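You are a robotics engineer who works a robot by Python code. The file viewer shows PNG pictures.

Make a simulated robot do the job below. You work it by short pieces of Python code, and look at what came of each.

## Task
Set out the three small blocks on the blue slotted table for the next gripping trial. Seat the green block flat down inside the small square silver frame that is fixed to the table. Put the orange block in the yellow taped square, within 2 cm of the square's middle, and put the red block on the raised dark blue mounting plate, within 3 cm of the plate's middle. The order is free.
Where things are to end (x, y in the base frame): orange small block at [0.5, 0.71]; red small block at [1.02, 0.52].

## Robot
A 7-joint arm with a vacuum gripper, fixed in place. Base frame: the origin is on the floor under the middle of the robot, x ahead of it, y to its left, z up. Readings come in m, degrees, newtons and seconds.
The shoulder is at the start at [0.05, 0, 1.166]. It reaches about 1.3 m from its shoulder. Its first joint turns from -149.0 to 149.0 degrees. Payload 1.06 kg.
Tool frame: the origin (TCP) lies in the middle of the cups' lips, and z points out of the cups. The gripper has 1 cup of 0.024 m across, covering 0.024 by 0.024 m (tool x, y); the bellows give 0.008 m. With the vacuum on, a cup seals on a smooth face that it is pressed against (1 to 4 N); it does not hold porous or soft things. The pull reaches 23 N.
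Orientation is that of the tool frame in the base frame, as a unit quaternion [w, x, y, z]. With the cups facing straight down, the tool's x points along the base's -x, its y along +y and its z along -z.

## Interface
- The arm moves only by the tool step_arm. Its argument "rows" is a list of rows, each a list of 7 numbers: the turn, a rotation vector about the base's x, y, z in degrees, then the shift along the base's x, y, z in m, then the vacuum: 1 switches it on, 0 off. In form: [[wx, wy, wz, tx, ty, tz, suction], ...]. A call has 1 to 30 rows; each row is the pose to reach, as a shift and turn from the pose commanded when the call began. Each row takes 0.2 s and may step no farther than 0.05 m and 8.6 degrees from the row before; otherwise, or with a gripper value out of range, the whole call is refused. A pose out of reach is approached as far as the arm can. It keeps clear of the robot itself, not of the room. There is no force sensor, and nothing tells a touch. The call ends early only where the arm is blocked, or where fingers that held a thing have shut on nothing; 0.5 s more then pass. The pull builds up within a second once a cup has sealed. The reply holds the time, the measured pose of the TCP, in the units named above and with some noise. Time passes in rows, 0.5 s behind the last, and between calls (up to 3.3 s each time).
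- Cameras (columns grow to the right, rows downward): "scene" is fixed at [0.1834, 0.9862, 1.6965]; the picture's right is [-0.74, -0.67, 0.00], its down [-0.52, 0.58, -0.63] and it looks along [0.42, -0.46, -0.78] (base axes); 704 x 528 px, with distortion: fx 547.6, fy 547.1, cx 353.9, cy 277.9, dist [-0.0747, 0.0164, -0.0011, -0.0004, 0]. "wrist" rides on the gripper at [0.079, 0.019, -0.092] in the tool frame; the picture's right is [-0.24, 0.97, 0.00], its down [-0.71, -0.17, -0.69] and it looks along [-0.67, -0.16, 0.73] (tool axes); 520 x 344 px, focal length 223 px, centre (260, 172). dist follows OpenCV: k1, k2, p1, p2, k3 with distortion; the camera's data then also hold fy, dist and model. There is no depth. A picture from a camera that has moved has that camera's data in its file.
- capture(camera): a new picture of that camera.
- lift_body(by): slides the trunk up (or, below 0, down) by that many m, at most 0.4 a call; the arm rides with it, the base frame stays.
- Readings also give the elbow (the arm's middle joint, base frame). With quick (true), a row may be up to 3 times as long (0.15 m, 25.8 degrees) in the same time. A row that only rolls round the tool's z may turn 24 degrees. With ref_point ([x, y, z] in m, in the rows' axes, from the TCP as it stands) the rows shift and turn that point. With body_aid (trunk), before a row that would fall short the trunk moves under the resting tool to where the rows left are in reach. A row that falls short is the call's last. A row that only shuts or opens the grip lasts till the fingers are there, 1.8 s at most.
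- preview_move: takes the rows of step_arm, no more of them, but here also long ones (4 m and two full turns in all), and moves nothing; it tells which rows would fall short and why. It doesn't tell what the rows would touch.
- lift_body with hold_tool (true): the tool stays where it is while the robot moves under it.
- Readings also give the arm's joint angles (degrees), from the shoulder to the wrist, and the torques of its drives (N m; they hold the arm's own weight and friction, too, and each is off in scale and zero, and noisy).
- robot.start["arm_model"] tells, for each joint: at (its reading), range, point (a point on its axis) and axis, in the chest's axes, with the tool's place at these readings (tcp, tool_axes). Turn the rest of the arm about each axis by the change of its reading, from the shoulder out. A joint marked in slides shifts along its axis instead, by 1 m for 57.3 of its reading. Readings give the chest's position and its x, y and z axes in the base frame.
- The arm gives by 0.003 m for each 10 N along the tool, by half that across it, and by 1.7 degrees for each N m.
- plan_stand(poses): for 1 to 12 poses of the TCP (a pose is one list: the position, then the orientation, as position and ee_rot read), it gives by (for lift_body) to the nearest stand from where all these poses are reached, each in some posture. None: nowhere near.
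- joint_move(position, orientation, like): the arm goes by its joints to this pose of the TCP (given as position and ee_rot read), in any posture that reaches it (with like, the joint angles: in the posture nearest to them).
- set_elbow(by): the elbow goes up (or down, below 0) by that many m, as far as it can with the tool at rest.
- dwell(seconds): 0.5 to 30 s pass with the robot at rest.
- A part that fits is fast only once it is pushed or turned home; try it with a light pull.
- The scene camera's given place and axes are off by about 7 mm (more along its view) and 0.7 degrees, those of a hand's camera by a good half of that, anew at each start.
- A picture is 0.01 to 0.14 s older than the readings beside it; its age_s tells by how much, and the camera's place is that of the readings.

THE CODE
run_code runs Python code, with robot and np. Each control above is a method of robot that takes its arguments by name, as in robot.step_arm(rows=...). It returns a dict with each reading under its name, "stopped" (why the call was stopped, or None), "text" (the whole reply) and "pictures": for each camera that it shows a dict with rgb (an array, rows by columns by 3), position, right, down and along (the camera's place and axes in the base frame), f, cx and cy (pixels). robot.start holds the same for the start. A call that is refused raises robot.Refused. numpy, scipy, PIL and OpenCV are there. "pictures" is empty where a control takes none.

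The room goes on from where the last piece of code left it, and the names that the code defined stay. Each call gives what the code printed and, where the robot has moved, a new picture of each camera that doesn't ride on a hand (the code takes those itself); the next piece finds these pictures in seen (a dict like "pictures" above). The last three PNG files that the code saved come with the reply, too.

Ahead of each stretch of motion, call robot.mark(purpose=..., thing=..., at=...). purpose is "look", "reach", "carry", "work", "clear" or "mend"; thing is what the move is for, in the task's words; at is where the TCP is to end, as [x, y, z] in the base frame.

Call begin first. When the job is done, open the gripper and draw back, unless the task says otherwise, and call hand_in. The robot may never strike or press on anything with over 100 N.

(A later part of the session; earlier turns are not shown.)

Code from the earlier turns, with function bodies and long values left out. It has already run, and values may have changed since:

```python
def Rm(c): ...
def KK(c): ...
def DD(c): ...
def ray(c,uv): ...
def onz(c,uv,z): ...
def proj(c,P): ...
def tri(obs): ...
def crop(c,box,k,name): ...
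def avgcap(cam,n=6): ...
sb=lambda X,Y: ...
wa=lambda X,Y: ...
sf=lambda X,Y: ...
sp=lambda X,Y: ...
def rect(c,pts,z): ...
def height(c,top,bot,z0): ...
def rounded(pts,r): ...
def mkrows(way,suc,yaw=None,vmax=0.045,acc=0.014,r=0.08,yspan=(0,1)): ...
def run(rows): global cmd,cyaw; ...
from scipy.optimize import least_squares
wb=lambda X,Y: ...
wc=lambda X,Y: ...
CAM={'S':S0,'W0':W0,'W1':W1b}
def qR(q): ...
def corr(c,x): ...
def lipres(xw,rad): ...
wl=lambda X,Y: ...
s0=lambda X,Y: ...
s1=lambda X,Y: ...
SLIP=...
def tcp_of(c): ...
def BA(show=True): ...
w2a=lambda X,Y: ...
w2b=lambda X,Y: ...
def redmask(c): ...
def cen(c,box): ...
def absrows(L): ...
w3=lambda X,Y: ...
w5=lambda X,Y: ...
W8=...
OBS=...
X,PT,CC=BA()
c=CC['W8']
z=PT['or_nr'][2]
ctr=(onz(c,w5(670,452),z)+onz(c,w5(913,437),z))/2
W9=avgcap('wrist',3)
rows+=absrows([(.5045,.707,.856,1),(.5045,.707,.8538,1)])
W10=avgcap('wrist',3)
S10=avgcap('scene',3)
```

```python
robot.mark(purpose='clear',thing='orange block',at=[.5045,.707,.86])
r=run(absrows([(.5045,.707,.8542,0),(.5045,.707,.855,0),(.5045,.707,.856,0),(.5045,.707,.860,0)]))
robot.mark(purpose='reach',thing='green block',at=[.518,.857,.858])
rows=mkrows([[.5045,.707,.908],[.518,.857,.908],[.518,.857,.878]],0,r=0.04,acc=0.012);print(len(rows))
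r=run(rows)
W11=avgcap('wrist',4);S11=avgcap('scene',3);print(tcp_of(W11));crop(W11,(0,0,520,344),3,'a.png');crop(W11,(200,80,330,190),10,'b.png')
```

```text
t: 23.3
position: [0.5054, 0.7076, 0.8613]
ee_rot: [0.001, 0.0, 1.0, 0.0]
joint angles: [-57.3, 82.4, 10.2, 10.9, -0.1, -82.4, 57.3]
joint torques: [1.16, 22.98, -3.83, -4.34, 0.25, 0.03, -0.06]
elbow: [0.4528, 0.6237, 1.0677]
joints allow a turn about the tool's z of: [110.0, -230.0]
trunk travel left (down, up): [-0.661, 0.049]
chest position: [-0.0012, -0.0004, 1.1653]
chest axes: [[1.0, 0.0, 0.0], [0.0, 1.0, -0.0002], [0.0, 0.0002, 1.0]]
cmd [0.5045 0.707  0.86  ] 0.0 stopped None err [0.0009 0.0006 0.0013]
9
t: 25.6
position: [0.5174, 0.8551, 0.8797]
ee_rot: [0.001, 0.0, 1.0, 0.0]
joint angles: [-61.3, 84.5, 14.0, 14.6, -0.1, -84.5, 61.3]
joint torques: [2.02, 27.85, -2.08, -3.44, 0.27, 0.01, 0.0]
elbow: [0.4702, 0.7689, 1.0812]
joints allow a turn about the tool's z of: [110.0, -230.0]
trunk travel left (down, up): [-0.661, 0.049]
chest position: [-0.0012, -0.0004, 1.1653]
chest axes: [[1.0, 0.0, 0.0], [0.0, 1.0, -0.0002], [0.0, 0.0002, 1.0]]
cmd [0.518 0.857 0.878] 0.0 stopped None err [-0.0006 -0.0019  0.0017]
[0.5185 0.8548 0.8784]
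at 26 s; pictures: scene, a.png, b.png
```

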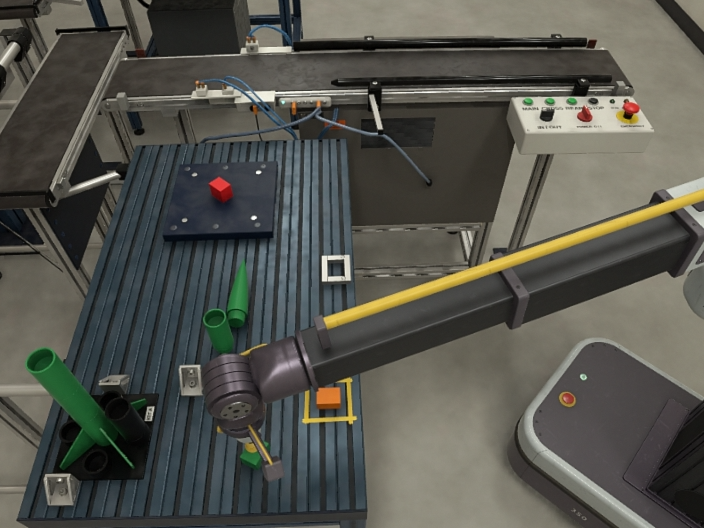

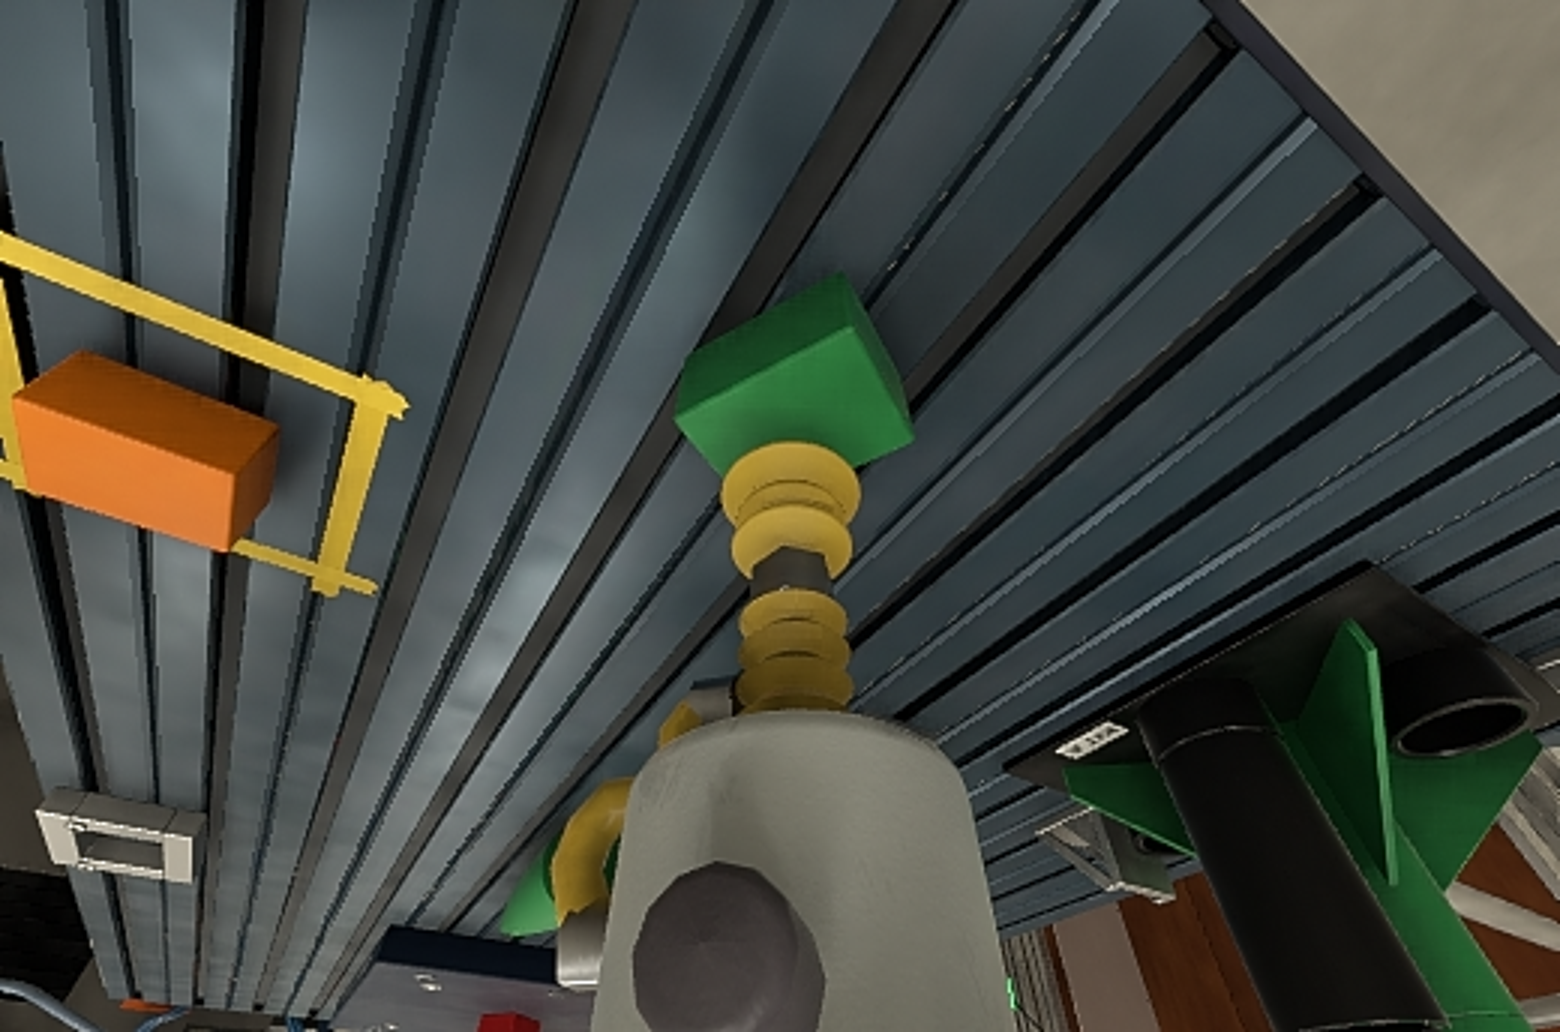

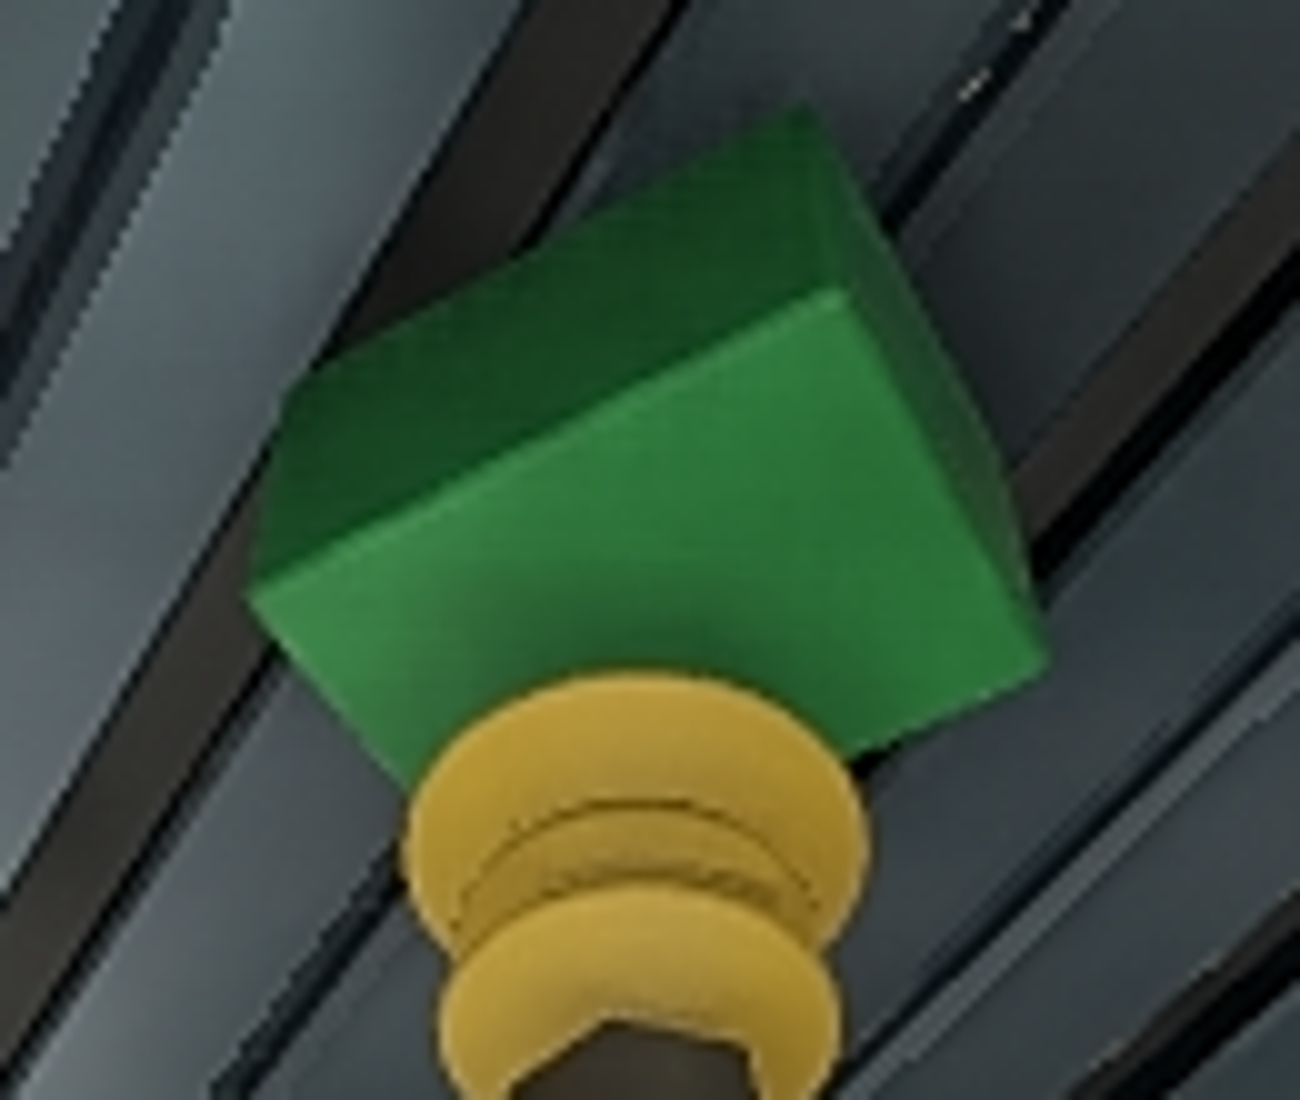

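```python
w11=lambda X,Y:(200+X/10,80+Y/10)
CAM['W11']=W11;CAM['W10']=W10
OBS+=[('W11','gr_n',w11(838,285)),('W11','gr_r',w11(244,596)),('W11','gr_l',w11(1052,668)),('W11','tape_nl',w5(374,396)),('W11','tape_fl',w5(329,575)),
('W11','fo_nr',w5(35,809)),('W11','fo_nl',w5(193,838)),('W11','fo_fl',w5(192,883)),('W11','fo_fr',w5(53,863)),
('W10','tape_nr',w5(701,156)),('W10','tape_nl',w5(1053,372)),('W10','tape_fr',w5(553,476)),
('W10','fo_nr',w5(331,850)),('W10','fo_nl',w5(481,878)),('W10','fo_fl',w5(444,924)),('W10','fo_fr',w5(310,902))]
X,PT,CC=BA()
c=CC['W11'];z=PT['gr_n'][2]
a,b,d=[onz(c,w11(*p),z) for p in [(244,596),(838,285),(1052,668)]]
ang=lambda e:np.degrees(np.arctan2(e[1],e[0]))
ctr=(a+d)/2;print(ctr,c['tcp'],ctr-c['tcp'],np.linalg.norm(b-a),np.linalg.norm(d-b),ang(b-a),ang(d-b))
for g in ['fo','fi']:
    Q=np.array([PT[g+'_'+k] for k in ['fl','fr','nr','nl']]);E=np.roll(Q,-1,0)-Q;print(Q.mean(0),np.linalg.norm(E,axis=1),[round(ang(e),1) for e in E])
```

```text
cost 81.68588611649587 n 227
scene [ 0.0002  0.0018 -0.0002] [-0.1392 -0.3431 -0.2235]
wrist [-0.0032 -0.0003  0.0039] [-0.0396  0.2382  0.065 ] sd [0.0003 0.0003 0.0012] lip 0.012730202273867931
W0 [-0.0004  0.0005  0.0001] [ 0.0096 -0.0346  0.0564]
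W1 [ 0.0001 -0.0004  0.0005] [ 0.048  -0.0038 -0.03  ]
W2 [-0.0002  0.0004 -0.0001] [-0.0628  0.0653 -0.0297]
W3 [ 0.0003 -0.      0.0002] [-0.0115  0.0054  0.0115]
W5 [-0.0003  0.0001 -0.0001] [ 0.0022 -0.0063 -0.0175]
W8 [-0.0009  0.0002  0.    ] [-0.0116 -0.0198  0.0054]
W11 [ 0.0006 -0.0003  0.    ] [ 0.0145  0.0453 -0.0234]
W10 [ 0.0007 -0.0005 -0.0009] [ 0.0075 -0.0263  0.035 ]
fi 8 [0.6911 0.4913 0.8451] sd [0.0011 0.001  0.0014]
gr 4 [0.518  0.8571 0.8589] sd [0.0008 0.0004 0.001 ]
or 4 [0.5782 0.7833 0.8534] sd [0.0009 0.0004 0.0011]
pl 6 [1.0559 0.5068 0.8565] sd [0.0012 0.0008 0.0011]
r2 4 [0.4644 0.7915 0.8697] sd [0.0008 0.0005 0.0011]
r2b 1 [0.4447 0.8061 0.8353] sd [0.001  0.0004 0.0016]
r3 3 [0.4955 0.8014 0.869 ] sd [0.0009 0.0004 0.0011]
r4 3 [1.015  0.5215 0.9052] sd [0.0013 0.0006 0.0015]
r4b 2 [1.0013 0.5161 0.8719] sd [0.0012 0.0006 0.0017]
red 4 [0.4066 0.783  0.8685] sd [0.0007 0.0005 0.001 ]
tape 4 [0.5035 0.7067 0.8336] sd [0.0007 0.0004 0.001 ]
[0.518  0.8571 0.8589] [0.5185 0.8556 0.8782] [-0.0005  0.0015 -0.0192] 0.03914320046998382 0.029406762534175256 107.03901051435555 16.975550128164922
[0.6907 0.4916 0.8451] [0.0576 0.0692 0.0574 0.0695] [np.float64(-135.8), np.float64(135.1), np.float64(44.5), np.float64(-44.7)]
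[0.6914 0.491  0.8452] [0.034  0.0423 0.0341 0.0424] [np.float64(-135.5), np.float64(135.3), np.float64(44.6), np.float64(-44.8)]
at 26 s; pictures: none, as the robot has not moved
```

```python
r=run(absrows([(.5176,.8577,.871,0),(.5172,.858,.863,1),(.5172,.858,.8588,1),(.5172,.858,.8568,1)]))
W12=avgcap('wrist',3);print(tcp_of(W12));crop(W12,(200,90,330,200),10,'a.png')
```

```text
t: 26.6
position: [0.5178, 0.8579, 0.8605]
ee_rot: [0.001, 0.0, 1.0, 0.0]
joint angles: [-61.4, 83.4, 14.1, 14.8, -0.1, -83.3, 61.4]
joint torques: [1.35, 0.47, -0.12, -1.18, 0.37, -0.03, -0.14]
elbow: [0.4692, 0.7686, 1.0643]
joints allow a turn about the tool's z of: [110.0, -230.0]
trunk travel left (down, up): [-0.661, 0.049]
chest position: [-0.0014, -0.0009, 1.1654]
chest axes: [[1.0, 0.0, 0.0002], [0.0, 1.0, 0.0003], [-0.0002, -0.0003, 1.0]]
cmd [0.5172 0.858  0.8568] 0.0 stopped None err [ 0.0006 -0.0001  0.0037]
[0.5185 0.8582 0.8592]
at 27 s; pictures: scene, a.png
```

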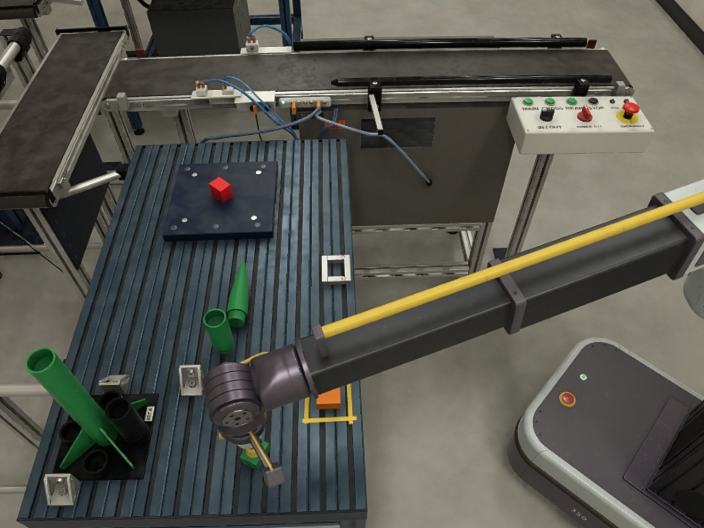

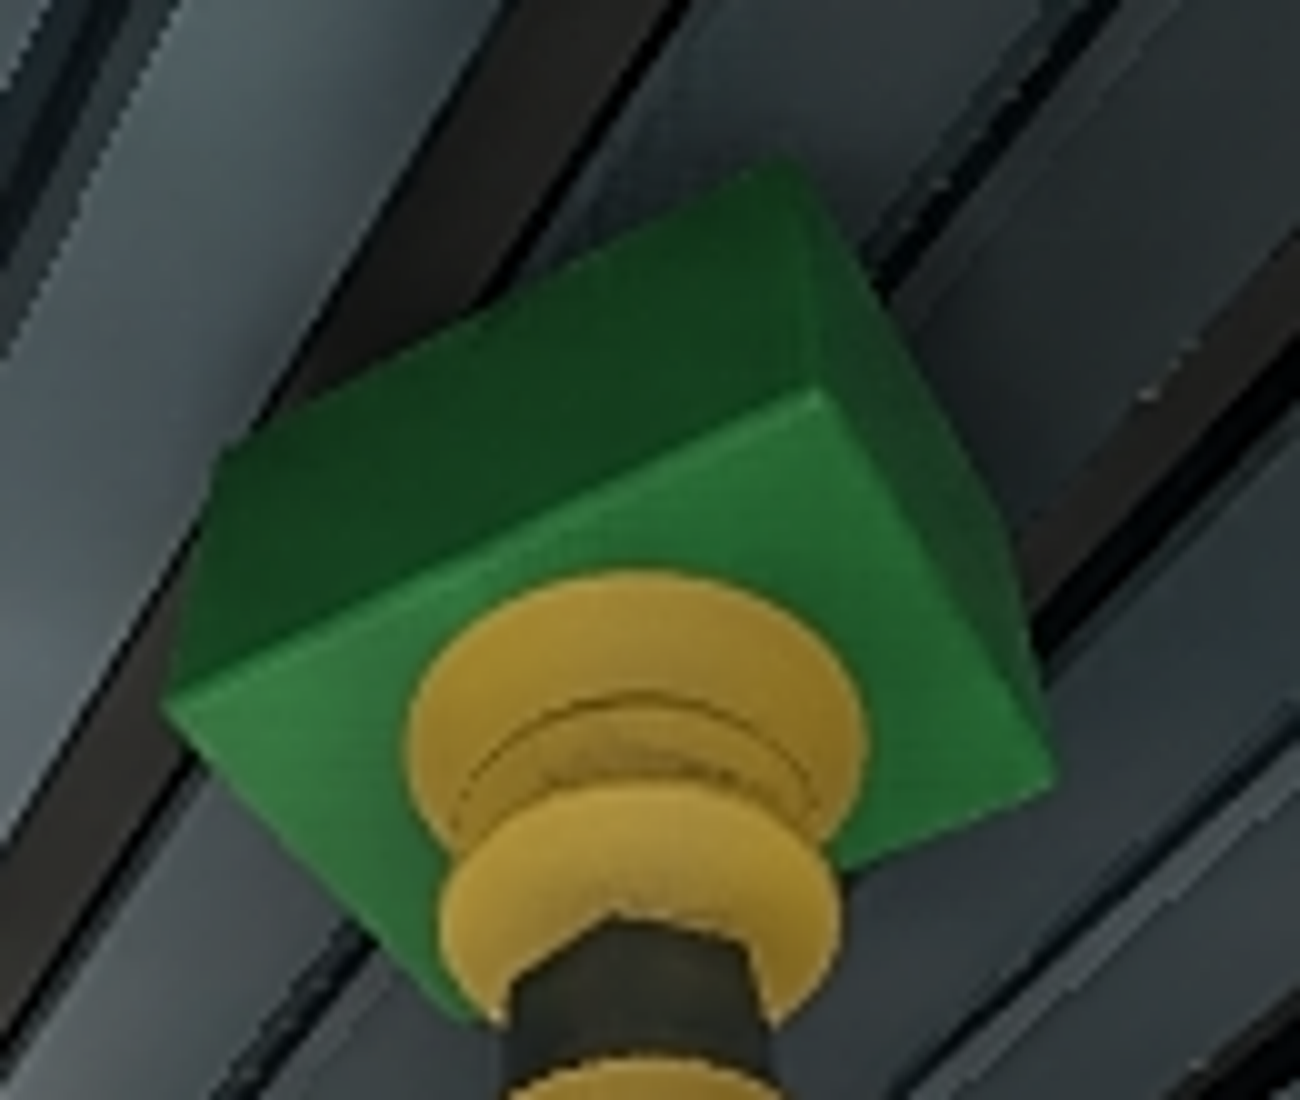

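```python
robot.mark(purpose='carry',thing='green block',at=[.691,.492,.859])
rows=mkrows([[.5172,.858,.925],[.691,.4925,.925],[.691,.4925,.880]],1,yaw=28.0,r=0.06,acc=0.012,yspan=(0.08,0.88));print(len(rows))
r=run(rows)
W13=avgcap('wrist',5);S13=avgcap('scene',5);print(tcp_of(W13));crop(W13,(0,0,520,344),3,'a.png');crop(W13,(185,70,345,200),9,'b.png');crop(S13,(305,230,370,295),18,'c.png')
```

```text
15
t: 30.0
position: [0.6924, 0.4913, 0.8816]
ee_rot: [0.001, -0.242, 0.97, -0.001]
joint angles: [-37.4, 83.6, 9.3, 9.9, -0.1, -83.5, 9.6]
joint torques: [0.97, 4.02, -0.74, -1.61, 0.19, 0.1, -0.08]
elbow: [0.6127, 0.4327, 1.085]
joints allow a turn about the tool's z of: [160.0, -180.0]
trunk travel left (down, up): [-0.661, 0.049]
chest position: [-0.0012, -0.0004, 1.1653]
chest axes: [[1.0, 0.0, 0.0], [0.0, 1.0, -0.0001], [0.0, 0.0001, 1.0]]
cmd [0.691  0.4925 0.88  ] 28.0 stopped None err [ 0.0014 -0.0012  0.0016]
[0.6937 0.4918 0.88  ]
at 30 s; pictures: scene, a.png, b.png, c.png
```

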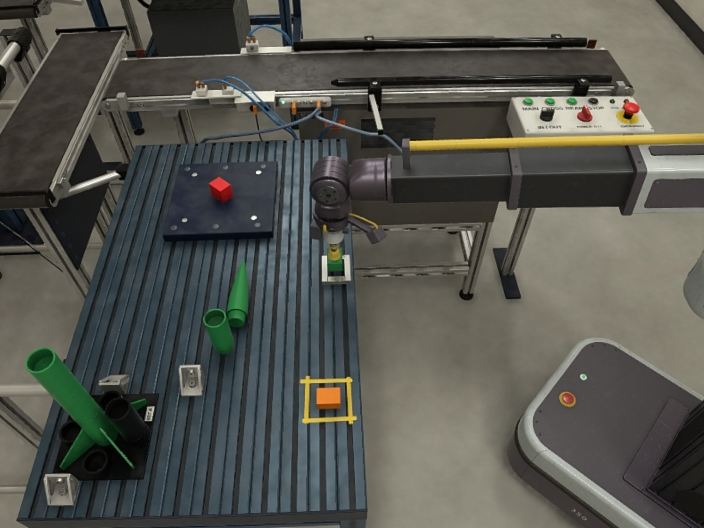

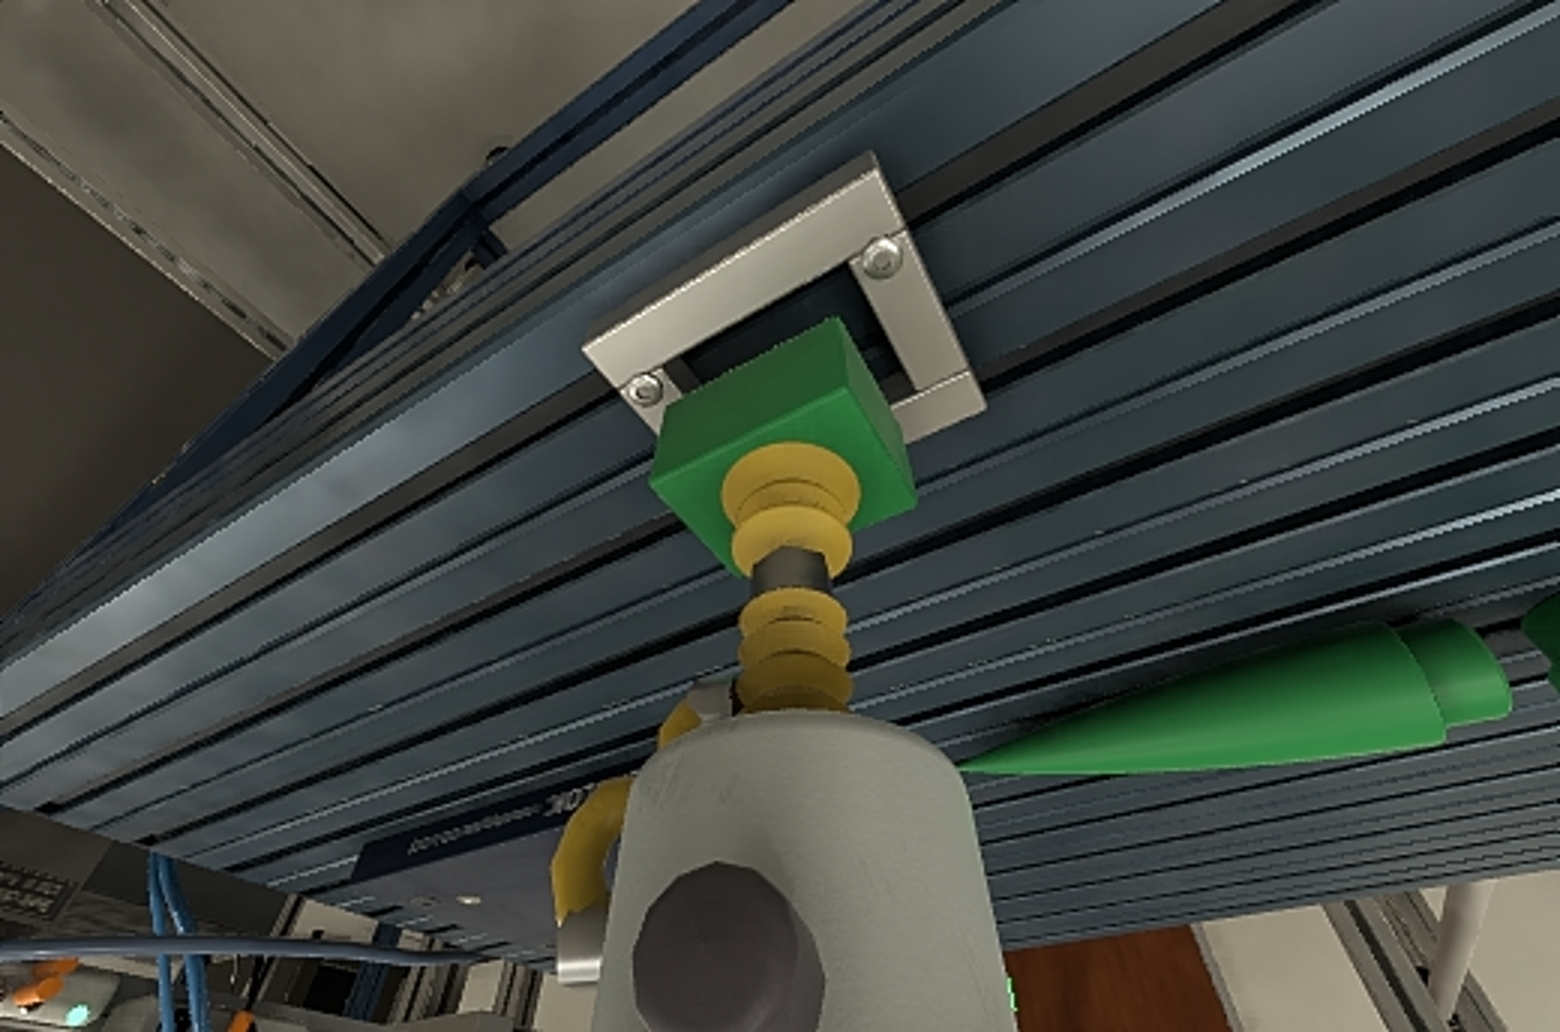

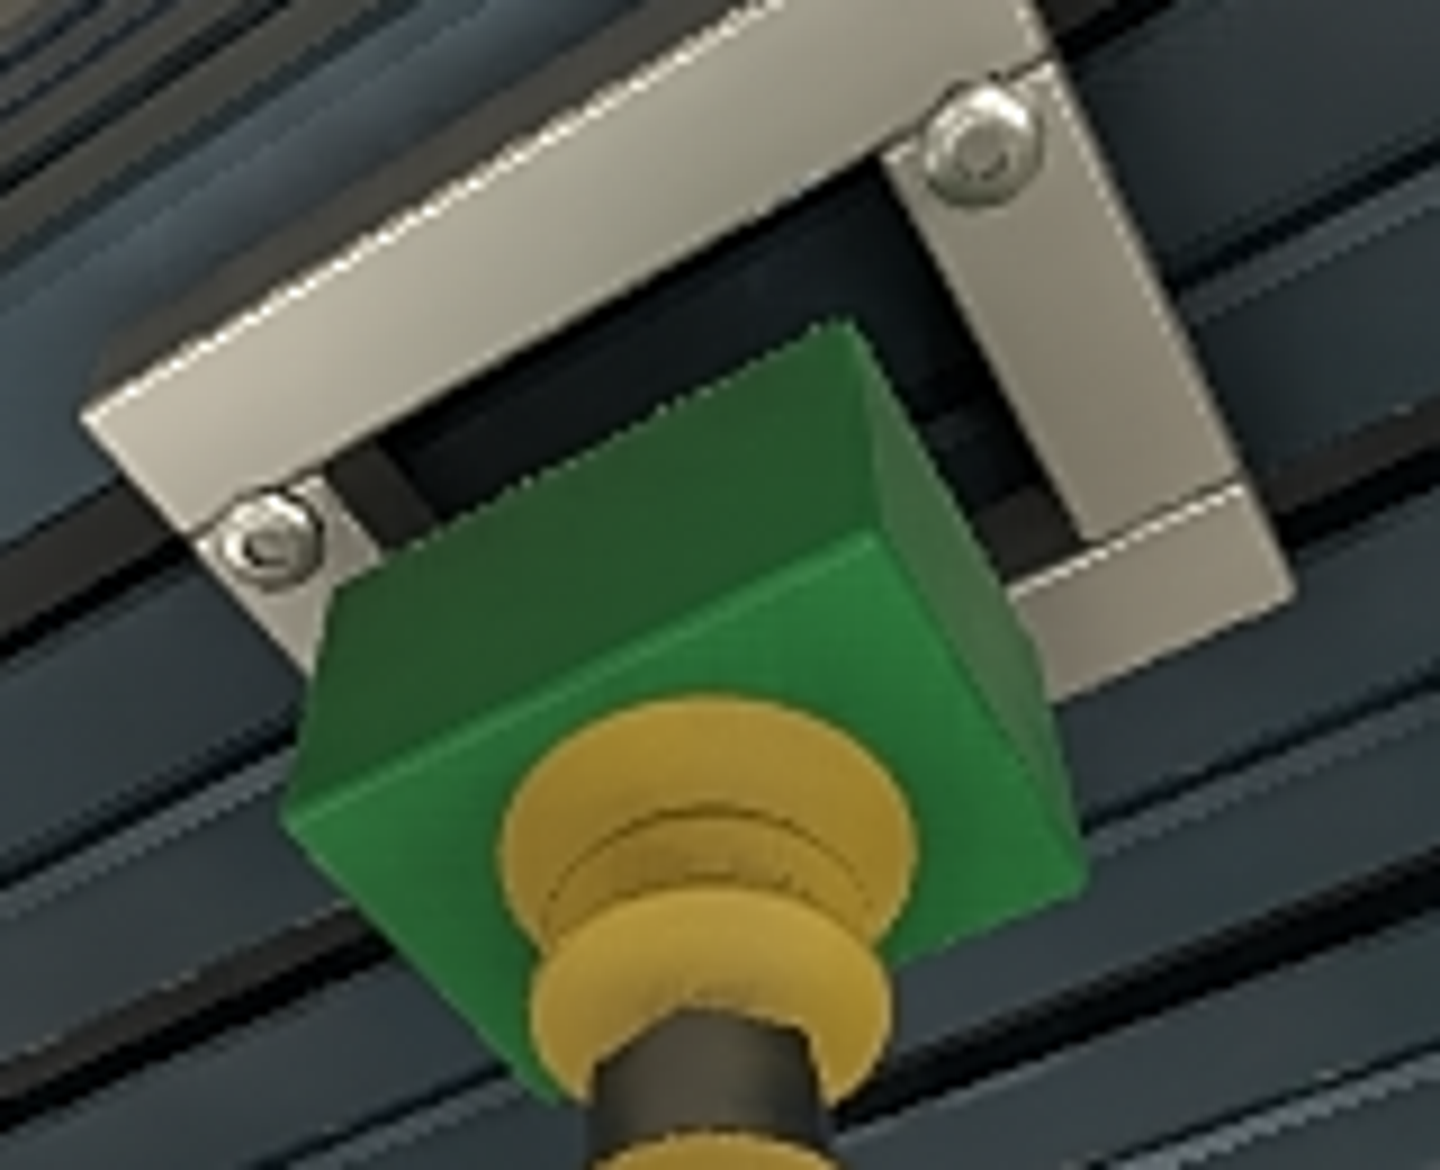

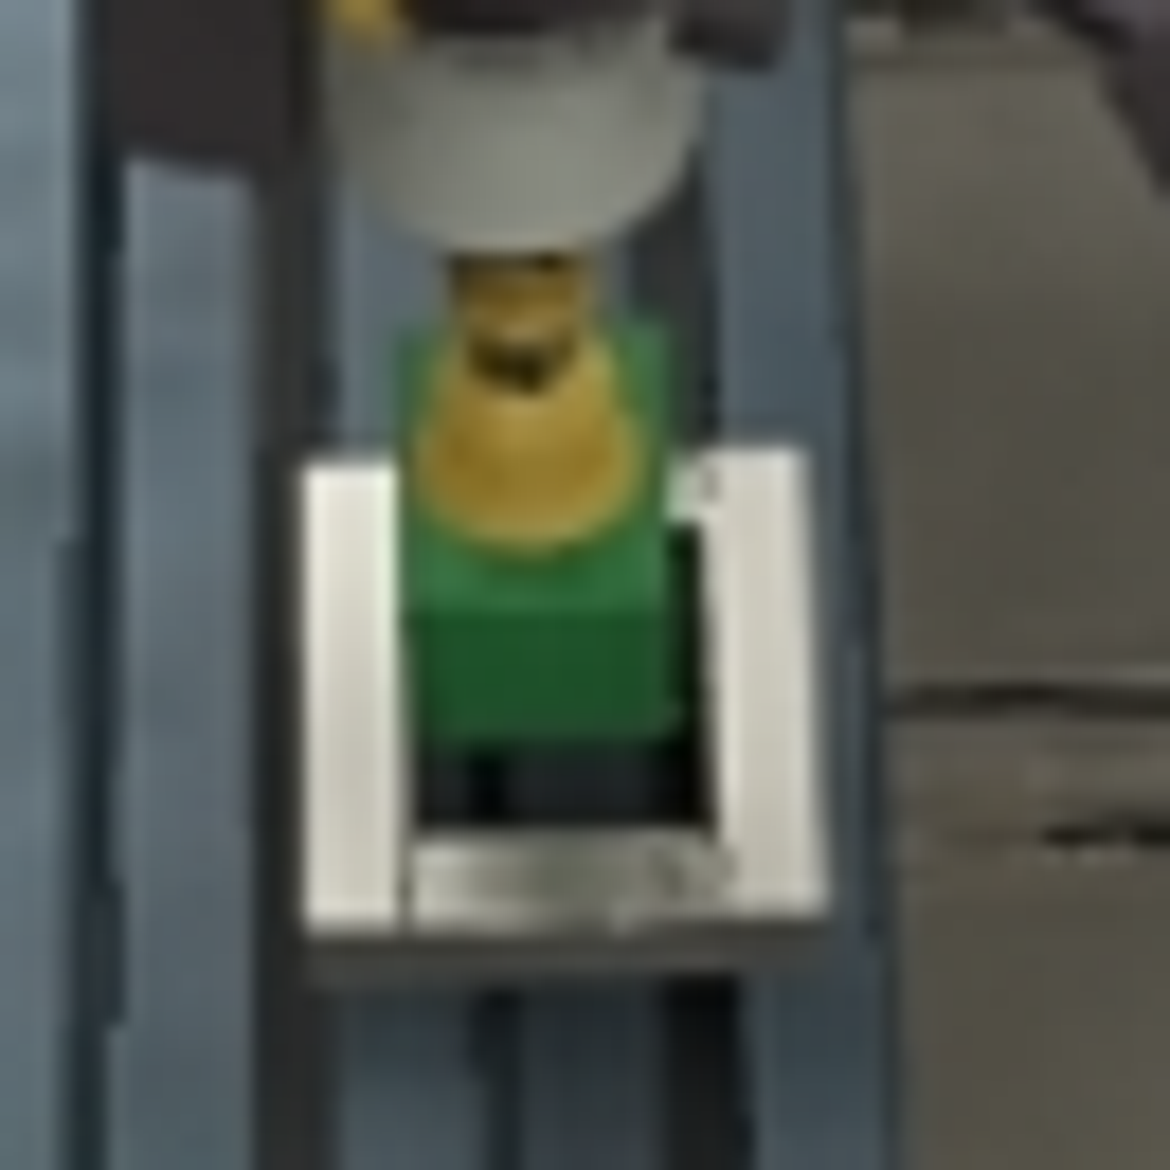

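```python
w13=lambda X,Y:(185+X/9,70+Y/9); s13=lambda X,Y:(305+X/18,230+Y/18)
CAM['W13']=W13
OBS+=[('W13','fo_fr',w13(76,415)),('W13','fo_nl',w13(1299,596)),('W13','fo_nr',w5(877,166)),('W13','fi_fr',w13(316,468)),('W13','fi_nr',w13(877,150)),('W13','fi_nl',w13(1090,549)),
('W13','g2_fr',w13(279,821)),('W13','g2_nr',w13(876,527)),('W13','g2_nl',w13(1091,884)),
('S','g2_fr',s13(668,320)),('S','g2_nr',s13(675,607)),('S','g2_nl',s13(402,613)),
('W13','g2b_nr',w13(846,315)),('S','g2b_nr',s13(677,738)),('W13','g2b_nl',w13(1038,646)),('S','g2b_nl',s13(408,746))]
SLIP['W13']=[s13(413,460),s13(445,520),s13(528,550),s13(610,520),s13(643,460)]
X,PT,CC=BA()
c=CC['W13'];print('tcp',c['tcp'])
u=np.array([-1,1,0])/2**.5;v=np.array([1,1,0])/2**.5
def tri3(c,pts,z,lab):
    a,b,d=[onz(c,p,z) for p in pts];m=(a+d)/2
    print(lab,'z %.4f'%z,'c',m,'u,v mm',round(m@u*1e3,2),round(m@v*1e3,2),'LW',round(np.linalg.norm(b-a)*1e3,1),round(np.linalg.norm(d-b)*1e3,1),'ang',round(ang(b-a),1),round(ang(d-b),1));return m
zf=PT['fi_nr'][2]
for dz in [0,.001]:
    tri3(c,[w13(316,468),w13(877,150),w13(1090,549)],zf+dz,'inner')
    tri3(c,[w13(76,415),w5(877,166),w13(1299,596)],zf+dz,'outer')
zg=PT['g2_nr'][2]
GT=[w13(279,821),w13(876,527),w13(1091,884)];GB=[w13(331,585),w13(846,315),w13(1038,646)]
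for z in [zg,c['tcp'][2]-.0003]:
    tri3(c,GT,z,'top');tri3(c,GB,z-.025,'bot')
```

```text
cost 96.93600752370497 n 254
scene [0.0004 0.0015 0.0002] [-0.1662 -0.3576 -0.2129]
wrist [-0.0031 -0.0004  0.0041] [-0.0267  0.2285  0.0327] sd [0.0002 0.0003 0.0008] lip 0.012703751556218865
W0 [-0.0004  0.0005  0.0001] [-0.0019 -0.0349  0.0655]
W1 [ 0.0002 -0.0003  0.0005] [ 0.0511 -0.0065 -0.0184]
W2 [-0.0002  0.0004 -0.0001] [-0.058   0.0601 -0.0238]
W3 [ 0.0003 -0.      0.0003] [-0.0115  0.0063  0.0121]
W5 [-0.0002 -0.0001 -0.    ] [ 0.0122 -0.0032 -0.0086]
W8 [-0.0009  0.0002  0.    ] [-0.0141 -0.0147 -0.0096]
W11 [ 0.0006 -0.0004  0.    ] [ 0.0132  0.0512 -0.0312]
W10 [ 0.0007 -0.0005 -0.001 ] [ 0.0054 -0.0279  0.0403]
W13 [-0.0001  0.0001 -0.    ] [ 0.0014 -0.0085 -0.0185]
fi 8 [0.6911 0.4914 0.8449] sd [0.0006 0.0005 0.0007]
g2 3 [0.6861 0.492  0.8788] sd [0.0006 0.0005 0.0008]
g2b 2 [0.6802 0.5047 0.8546] sd [0.0006 0.0005 0.0009]
gr 4 [0.518  0.8571 0.8587] sd [0.0006 0.0004 0.0008]
or 4 [0.5782 0.7834 0.8532] sd [0.0007 0.0004 0.0008]
pl 6 [1.0558 0.5068 0.8562] sd [0.001  0.0008 0.0009]
r2 4 [0.4644 0.7915 0.8695] sd [0.0007 0.0005 0.0009]
r2b 1 [0.4447 0.8061 0.8351] sd [0.0009 0.0004 0.0015]
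r3 3 [0.4955 0.8014 0.8688] sd [0.0007 0.0004 0.0009]
r4 3 [1.015  0.5215 0.9049] sd [0.0012 0.0006 0.0013]
r4b 2 [1.0013 0.5161 0.8715] sd [0.001  0.0006 0.0015]
red 4 [0.4066 0.783  0.8683] sd [0.0006 0.0005 0.0008]
tape 4 [0.5035 0.7067 0.8334] sd [0.0005 0.0004 0.0007]
tcp [0.6938 0.4916 0.88  ]
inner z 0.8452 c [0.691  0.4914 0.8452] u,v mm -141.09 836.08 LW 44.2 34.2 ang 135.2 45.2
outer z 0.8452 c [0.6909 0.4914 0.8452] u,v mm -141.06 836.06 LW 67.6 57.9 ang 135.3 45.2
inner z 0.8462 c [0.6904 0.4913 0.8462] u,v mm -140.79 835.54 LW 43.9 33.9 ang 135.2 45.2
outer z 0.8462 c [0.6903 0.4913 0.8462] u,v mm -140.76 835.51 LW 67.1 57.5 ang 135.3 45.2
top z 0.8788 c [0.6944 0.4908 0.8788] u,v mm -143.96 838.0 LW 39.8 29.6 ang 135.2 44.8
bot z 0.8538 c [0.6945 0.4908 0.8538] u,v mm -144.0 838.1 LW 39.6 29.2 ang 134.5 45.3
top z 0.8797 c [0.6936 0.4905 0.8797] u,v mm -143.56 837.29 LW 39.4 29.3 ang 135.2 44.8
bot z 0.8547 c [0.6938 0.4906 0.8547] u,v mm -143.68 837.54 LW 39.3 28.9 ang 134.5 45.3
at 30 s; pictures: none, as the robot has not moved
```

```python
r=run(absrows([(.6895,.4928,.877,1),(.6885,.493,.8735,1)]))
W14=avgcap('wrist',5);S14=avgcap('scene',5);print(tcp_of(W14));crop(W14,(185,50,345,200),9,'b.png');crop(S14,(305,230,370,295),18,'c.png')
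```

```text
t: 30.8
position: [0.6884, 0.4911, 0.8734]
ee_rot: [0.001, -0.242, 0.97, -0.001]
joint angles: [-37.6, 83.0, 9.2, 9.8, -0.1, -82.9, 9.8]
joint torques: [1.71, 3.08, -0.57, -0.81, 0.25, 0.11, 0.0]
elbow: [0.6114, 0.428, 1.0815]
joints allow a turn about the tool's z of: [160.0, -180.0]
trunk travel left (down, up): [-0.661, 0.049]
chest position: [-0.0012, -0.0005, 1.1653]
chest axes: [[1.0, 0.0, 0.0], [0.0, 1.0, -0.0001], [0.0, 0.0001, 1.0]]
cmd [0.6885 0.493  0.8735] 28.0 stopped None err [-0.0001 -0.0019 -0.0001]
[0.6904 0.4916 0.8731]
at 31 s; pictures: scene, b.png, c.png
```

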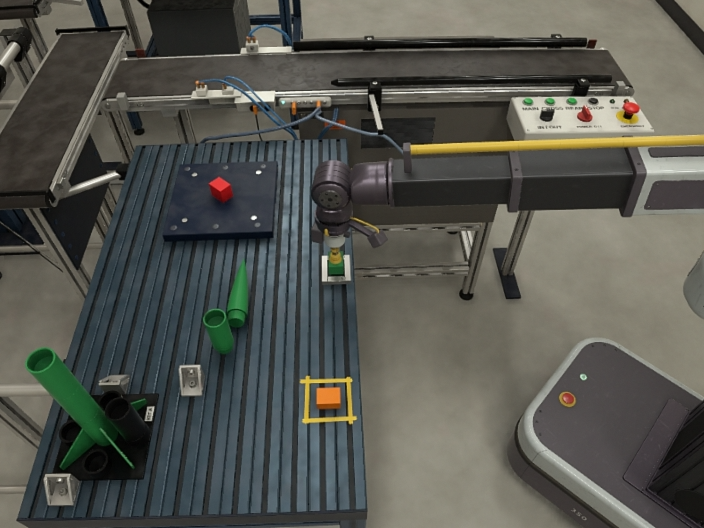

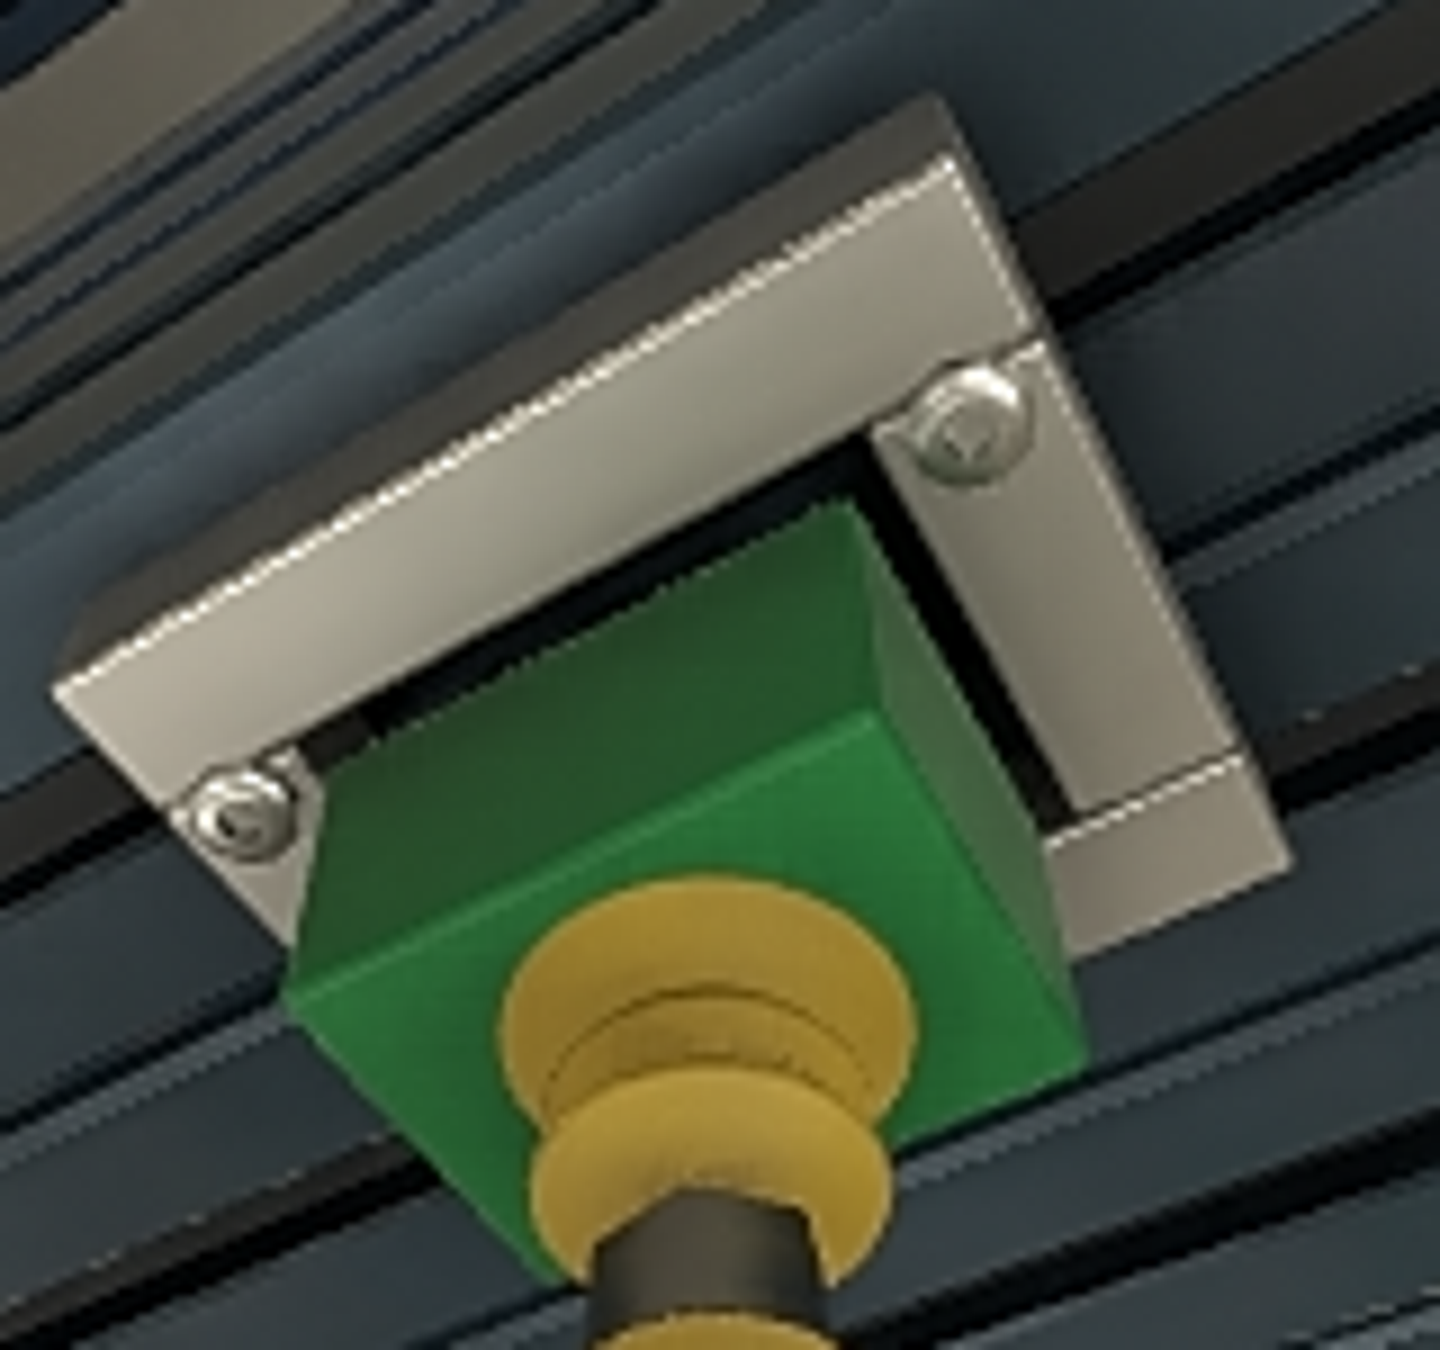

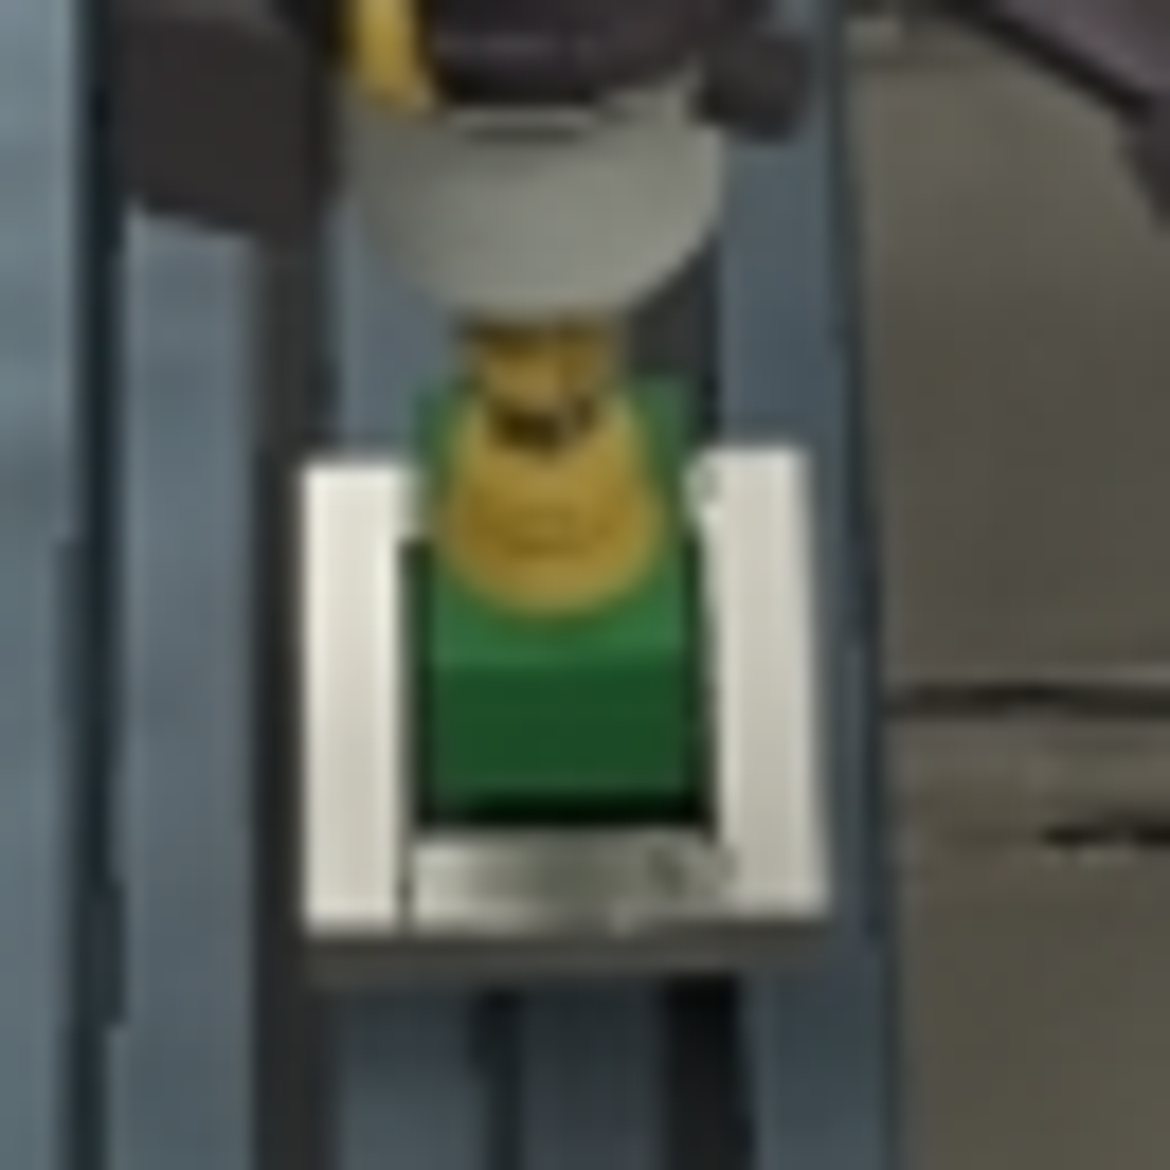

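```python
w14=lambda X,Y:(185+X/9,50+Y/9)
FP={'fo_fr':w14(50,690),'fo_nr':w14(957,152),'fo_nl':w14(1297,866),'fi_fr':w14(293,743),'fi_nr':w14(866,425),'fi_nl':w14(1082,824)}
FP13={'fo_fr':w13(76,415),'fo_nl':w13(1299,596),'fo_nr':w5(877,166),'fi_fr':w13(316,468),'fi_nr':w13(877,150),'fi_nl':w13(1090,549)}
F3={k:onz(CC['W13'],p,zf) for k,p in FP13.items()}
def locate(W,FP):
    c0=corr(W,X[6:12])
    f=lambda t:np.concatenate([proj(dict(c0,position=c0['position']+t),F3[k])[0]-p for k,p in FP.items()])
    s=least_squares(f,np.zeros(3),x_scale=1e-3);print('shift',s.x,'res',s.fun.round(2));return dict(c0,position=c0['position']+s.x)
c=locate(W14,FP);dz=c['position'][2]-CC['W13']['position'][2];print(c['position']-CC['W13']['position'])
tri3(c,[FP['fi_fr'],FP['fi_nr'],FP['fi_nl']],zf,'inner');tri3(c,GT,zg+dz,'top');tri3(c,GB,zg+dz-.025,'bot')
```

```text
shift [-0.0001  0.0002  0.0001] res [-0.06  0.07 -0.22 -0.26  0.01  0.14  0.2  -0.05 -0.09  0.41  0.23 -0.3 ]
[-0.0033  0.0001 -0.0068]
inner z 0.8452 c [0.6911 0.4914 0.8452] u,v mm -141.26 836.14 LW 44.5 34.5 ang 135.4 44.6
top z 0.8720 c [0.6909 0.4908 0.872 ] u,v mm -141.42 835.59 LW 39.8 29.5 ang 135.1 44.8
bot z 0.8470 c [0.6909 0.4909 0.847 ] u,v mm -141.43 835.69 LW 39.6 29.1 ang 134.5 45.3
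at 31 s; pictures: none, as the robot has not moved
```

```python
r=run(absrows([(.6886,.4933,.8705,1),(.6886,.4933,.867,1),(.6886,.4933,.863,1),(.6886,.4933,.8598,1),(.6886,.4933,.8578,1)]))
W15=avgcap('wrist',5);S15=avgcap('scene',5);print(tcp_of(W15));crop(W15,(185,60,345,210),9,'b.png');crop(S15,(305,230,370,295),18,'c.png')
```

```text
t: 32.0
position: [0.6891, 0.493, 0.86]
ee_rot: [0.001, -0.242, 0.97, -0.001]
joint angles: [-37.7, 82.0, 9.3, 9.9, -0.1, -81.9, 9.8]
joint torques: [1.89, -0.54, -1.62, -1.17, 0.28, -0.07, -0.14]
elbow: [0.6083, 0.4352, 1.0673]
joints allow a turn about the tool's z of: [160.0, -180.0]
trunk travel left (down, up): [-0.661, 0.049]
chest position: [-0.0013, -0.0006, 1.1654]
chest axes: [[1.0, 0.0, 0.0001], [0.0, 1.0, 0.0], [-0.0001, 0.0, 1.0]]
cmd [0.6886 0.4933 0.8578] 28.0 stopped None err [ 0.0005 -0.0003  0.0022]
[0.6899 0.4937 0.8587]
at 32 s; pictures: scene, b.png, c.png
```

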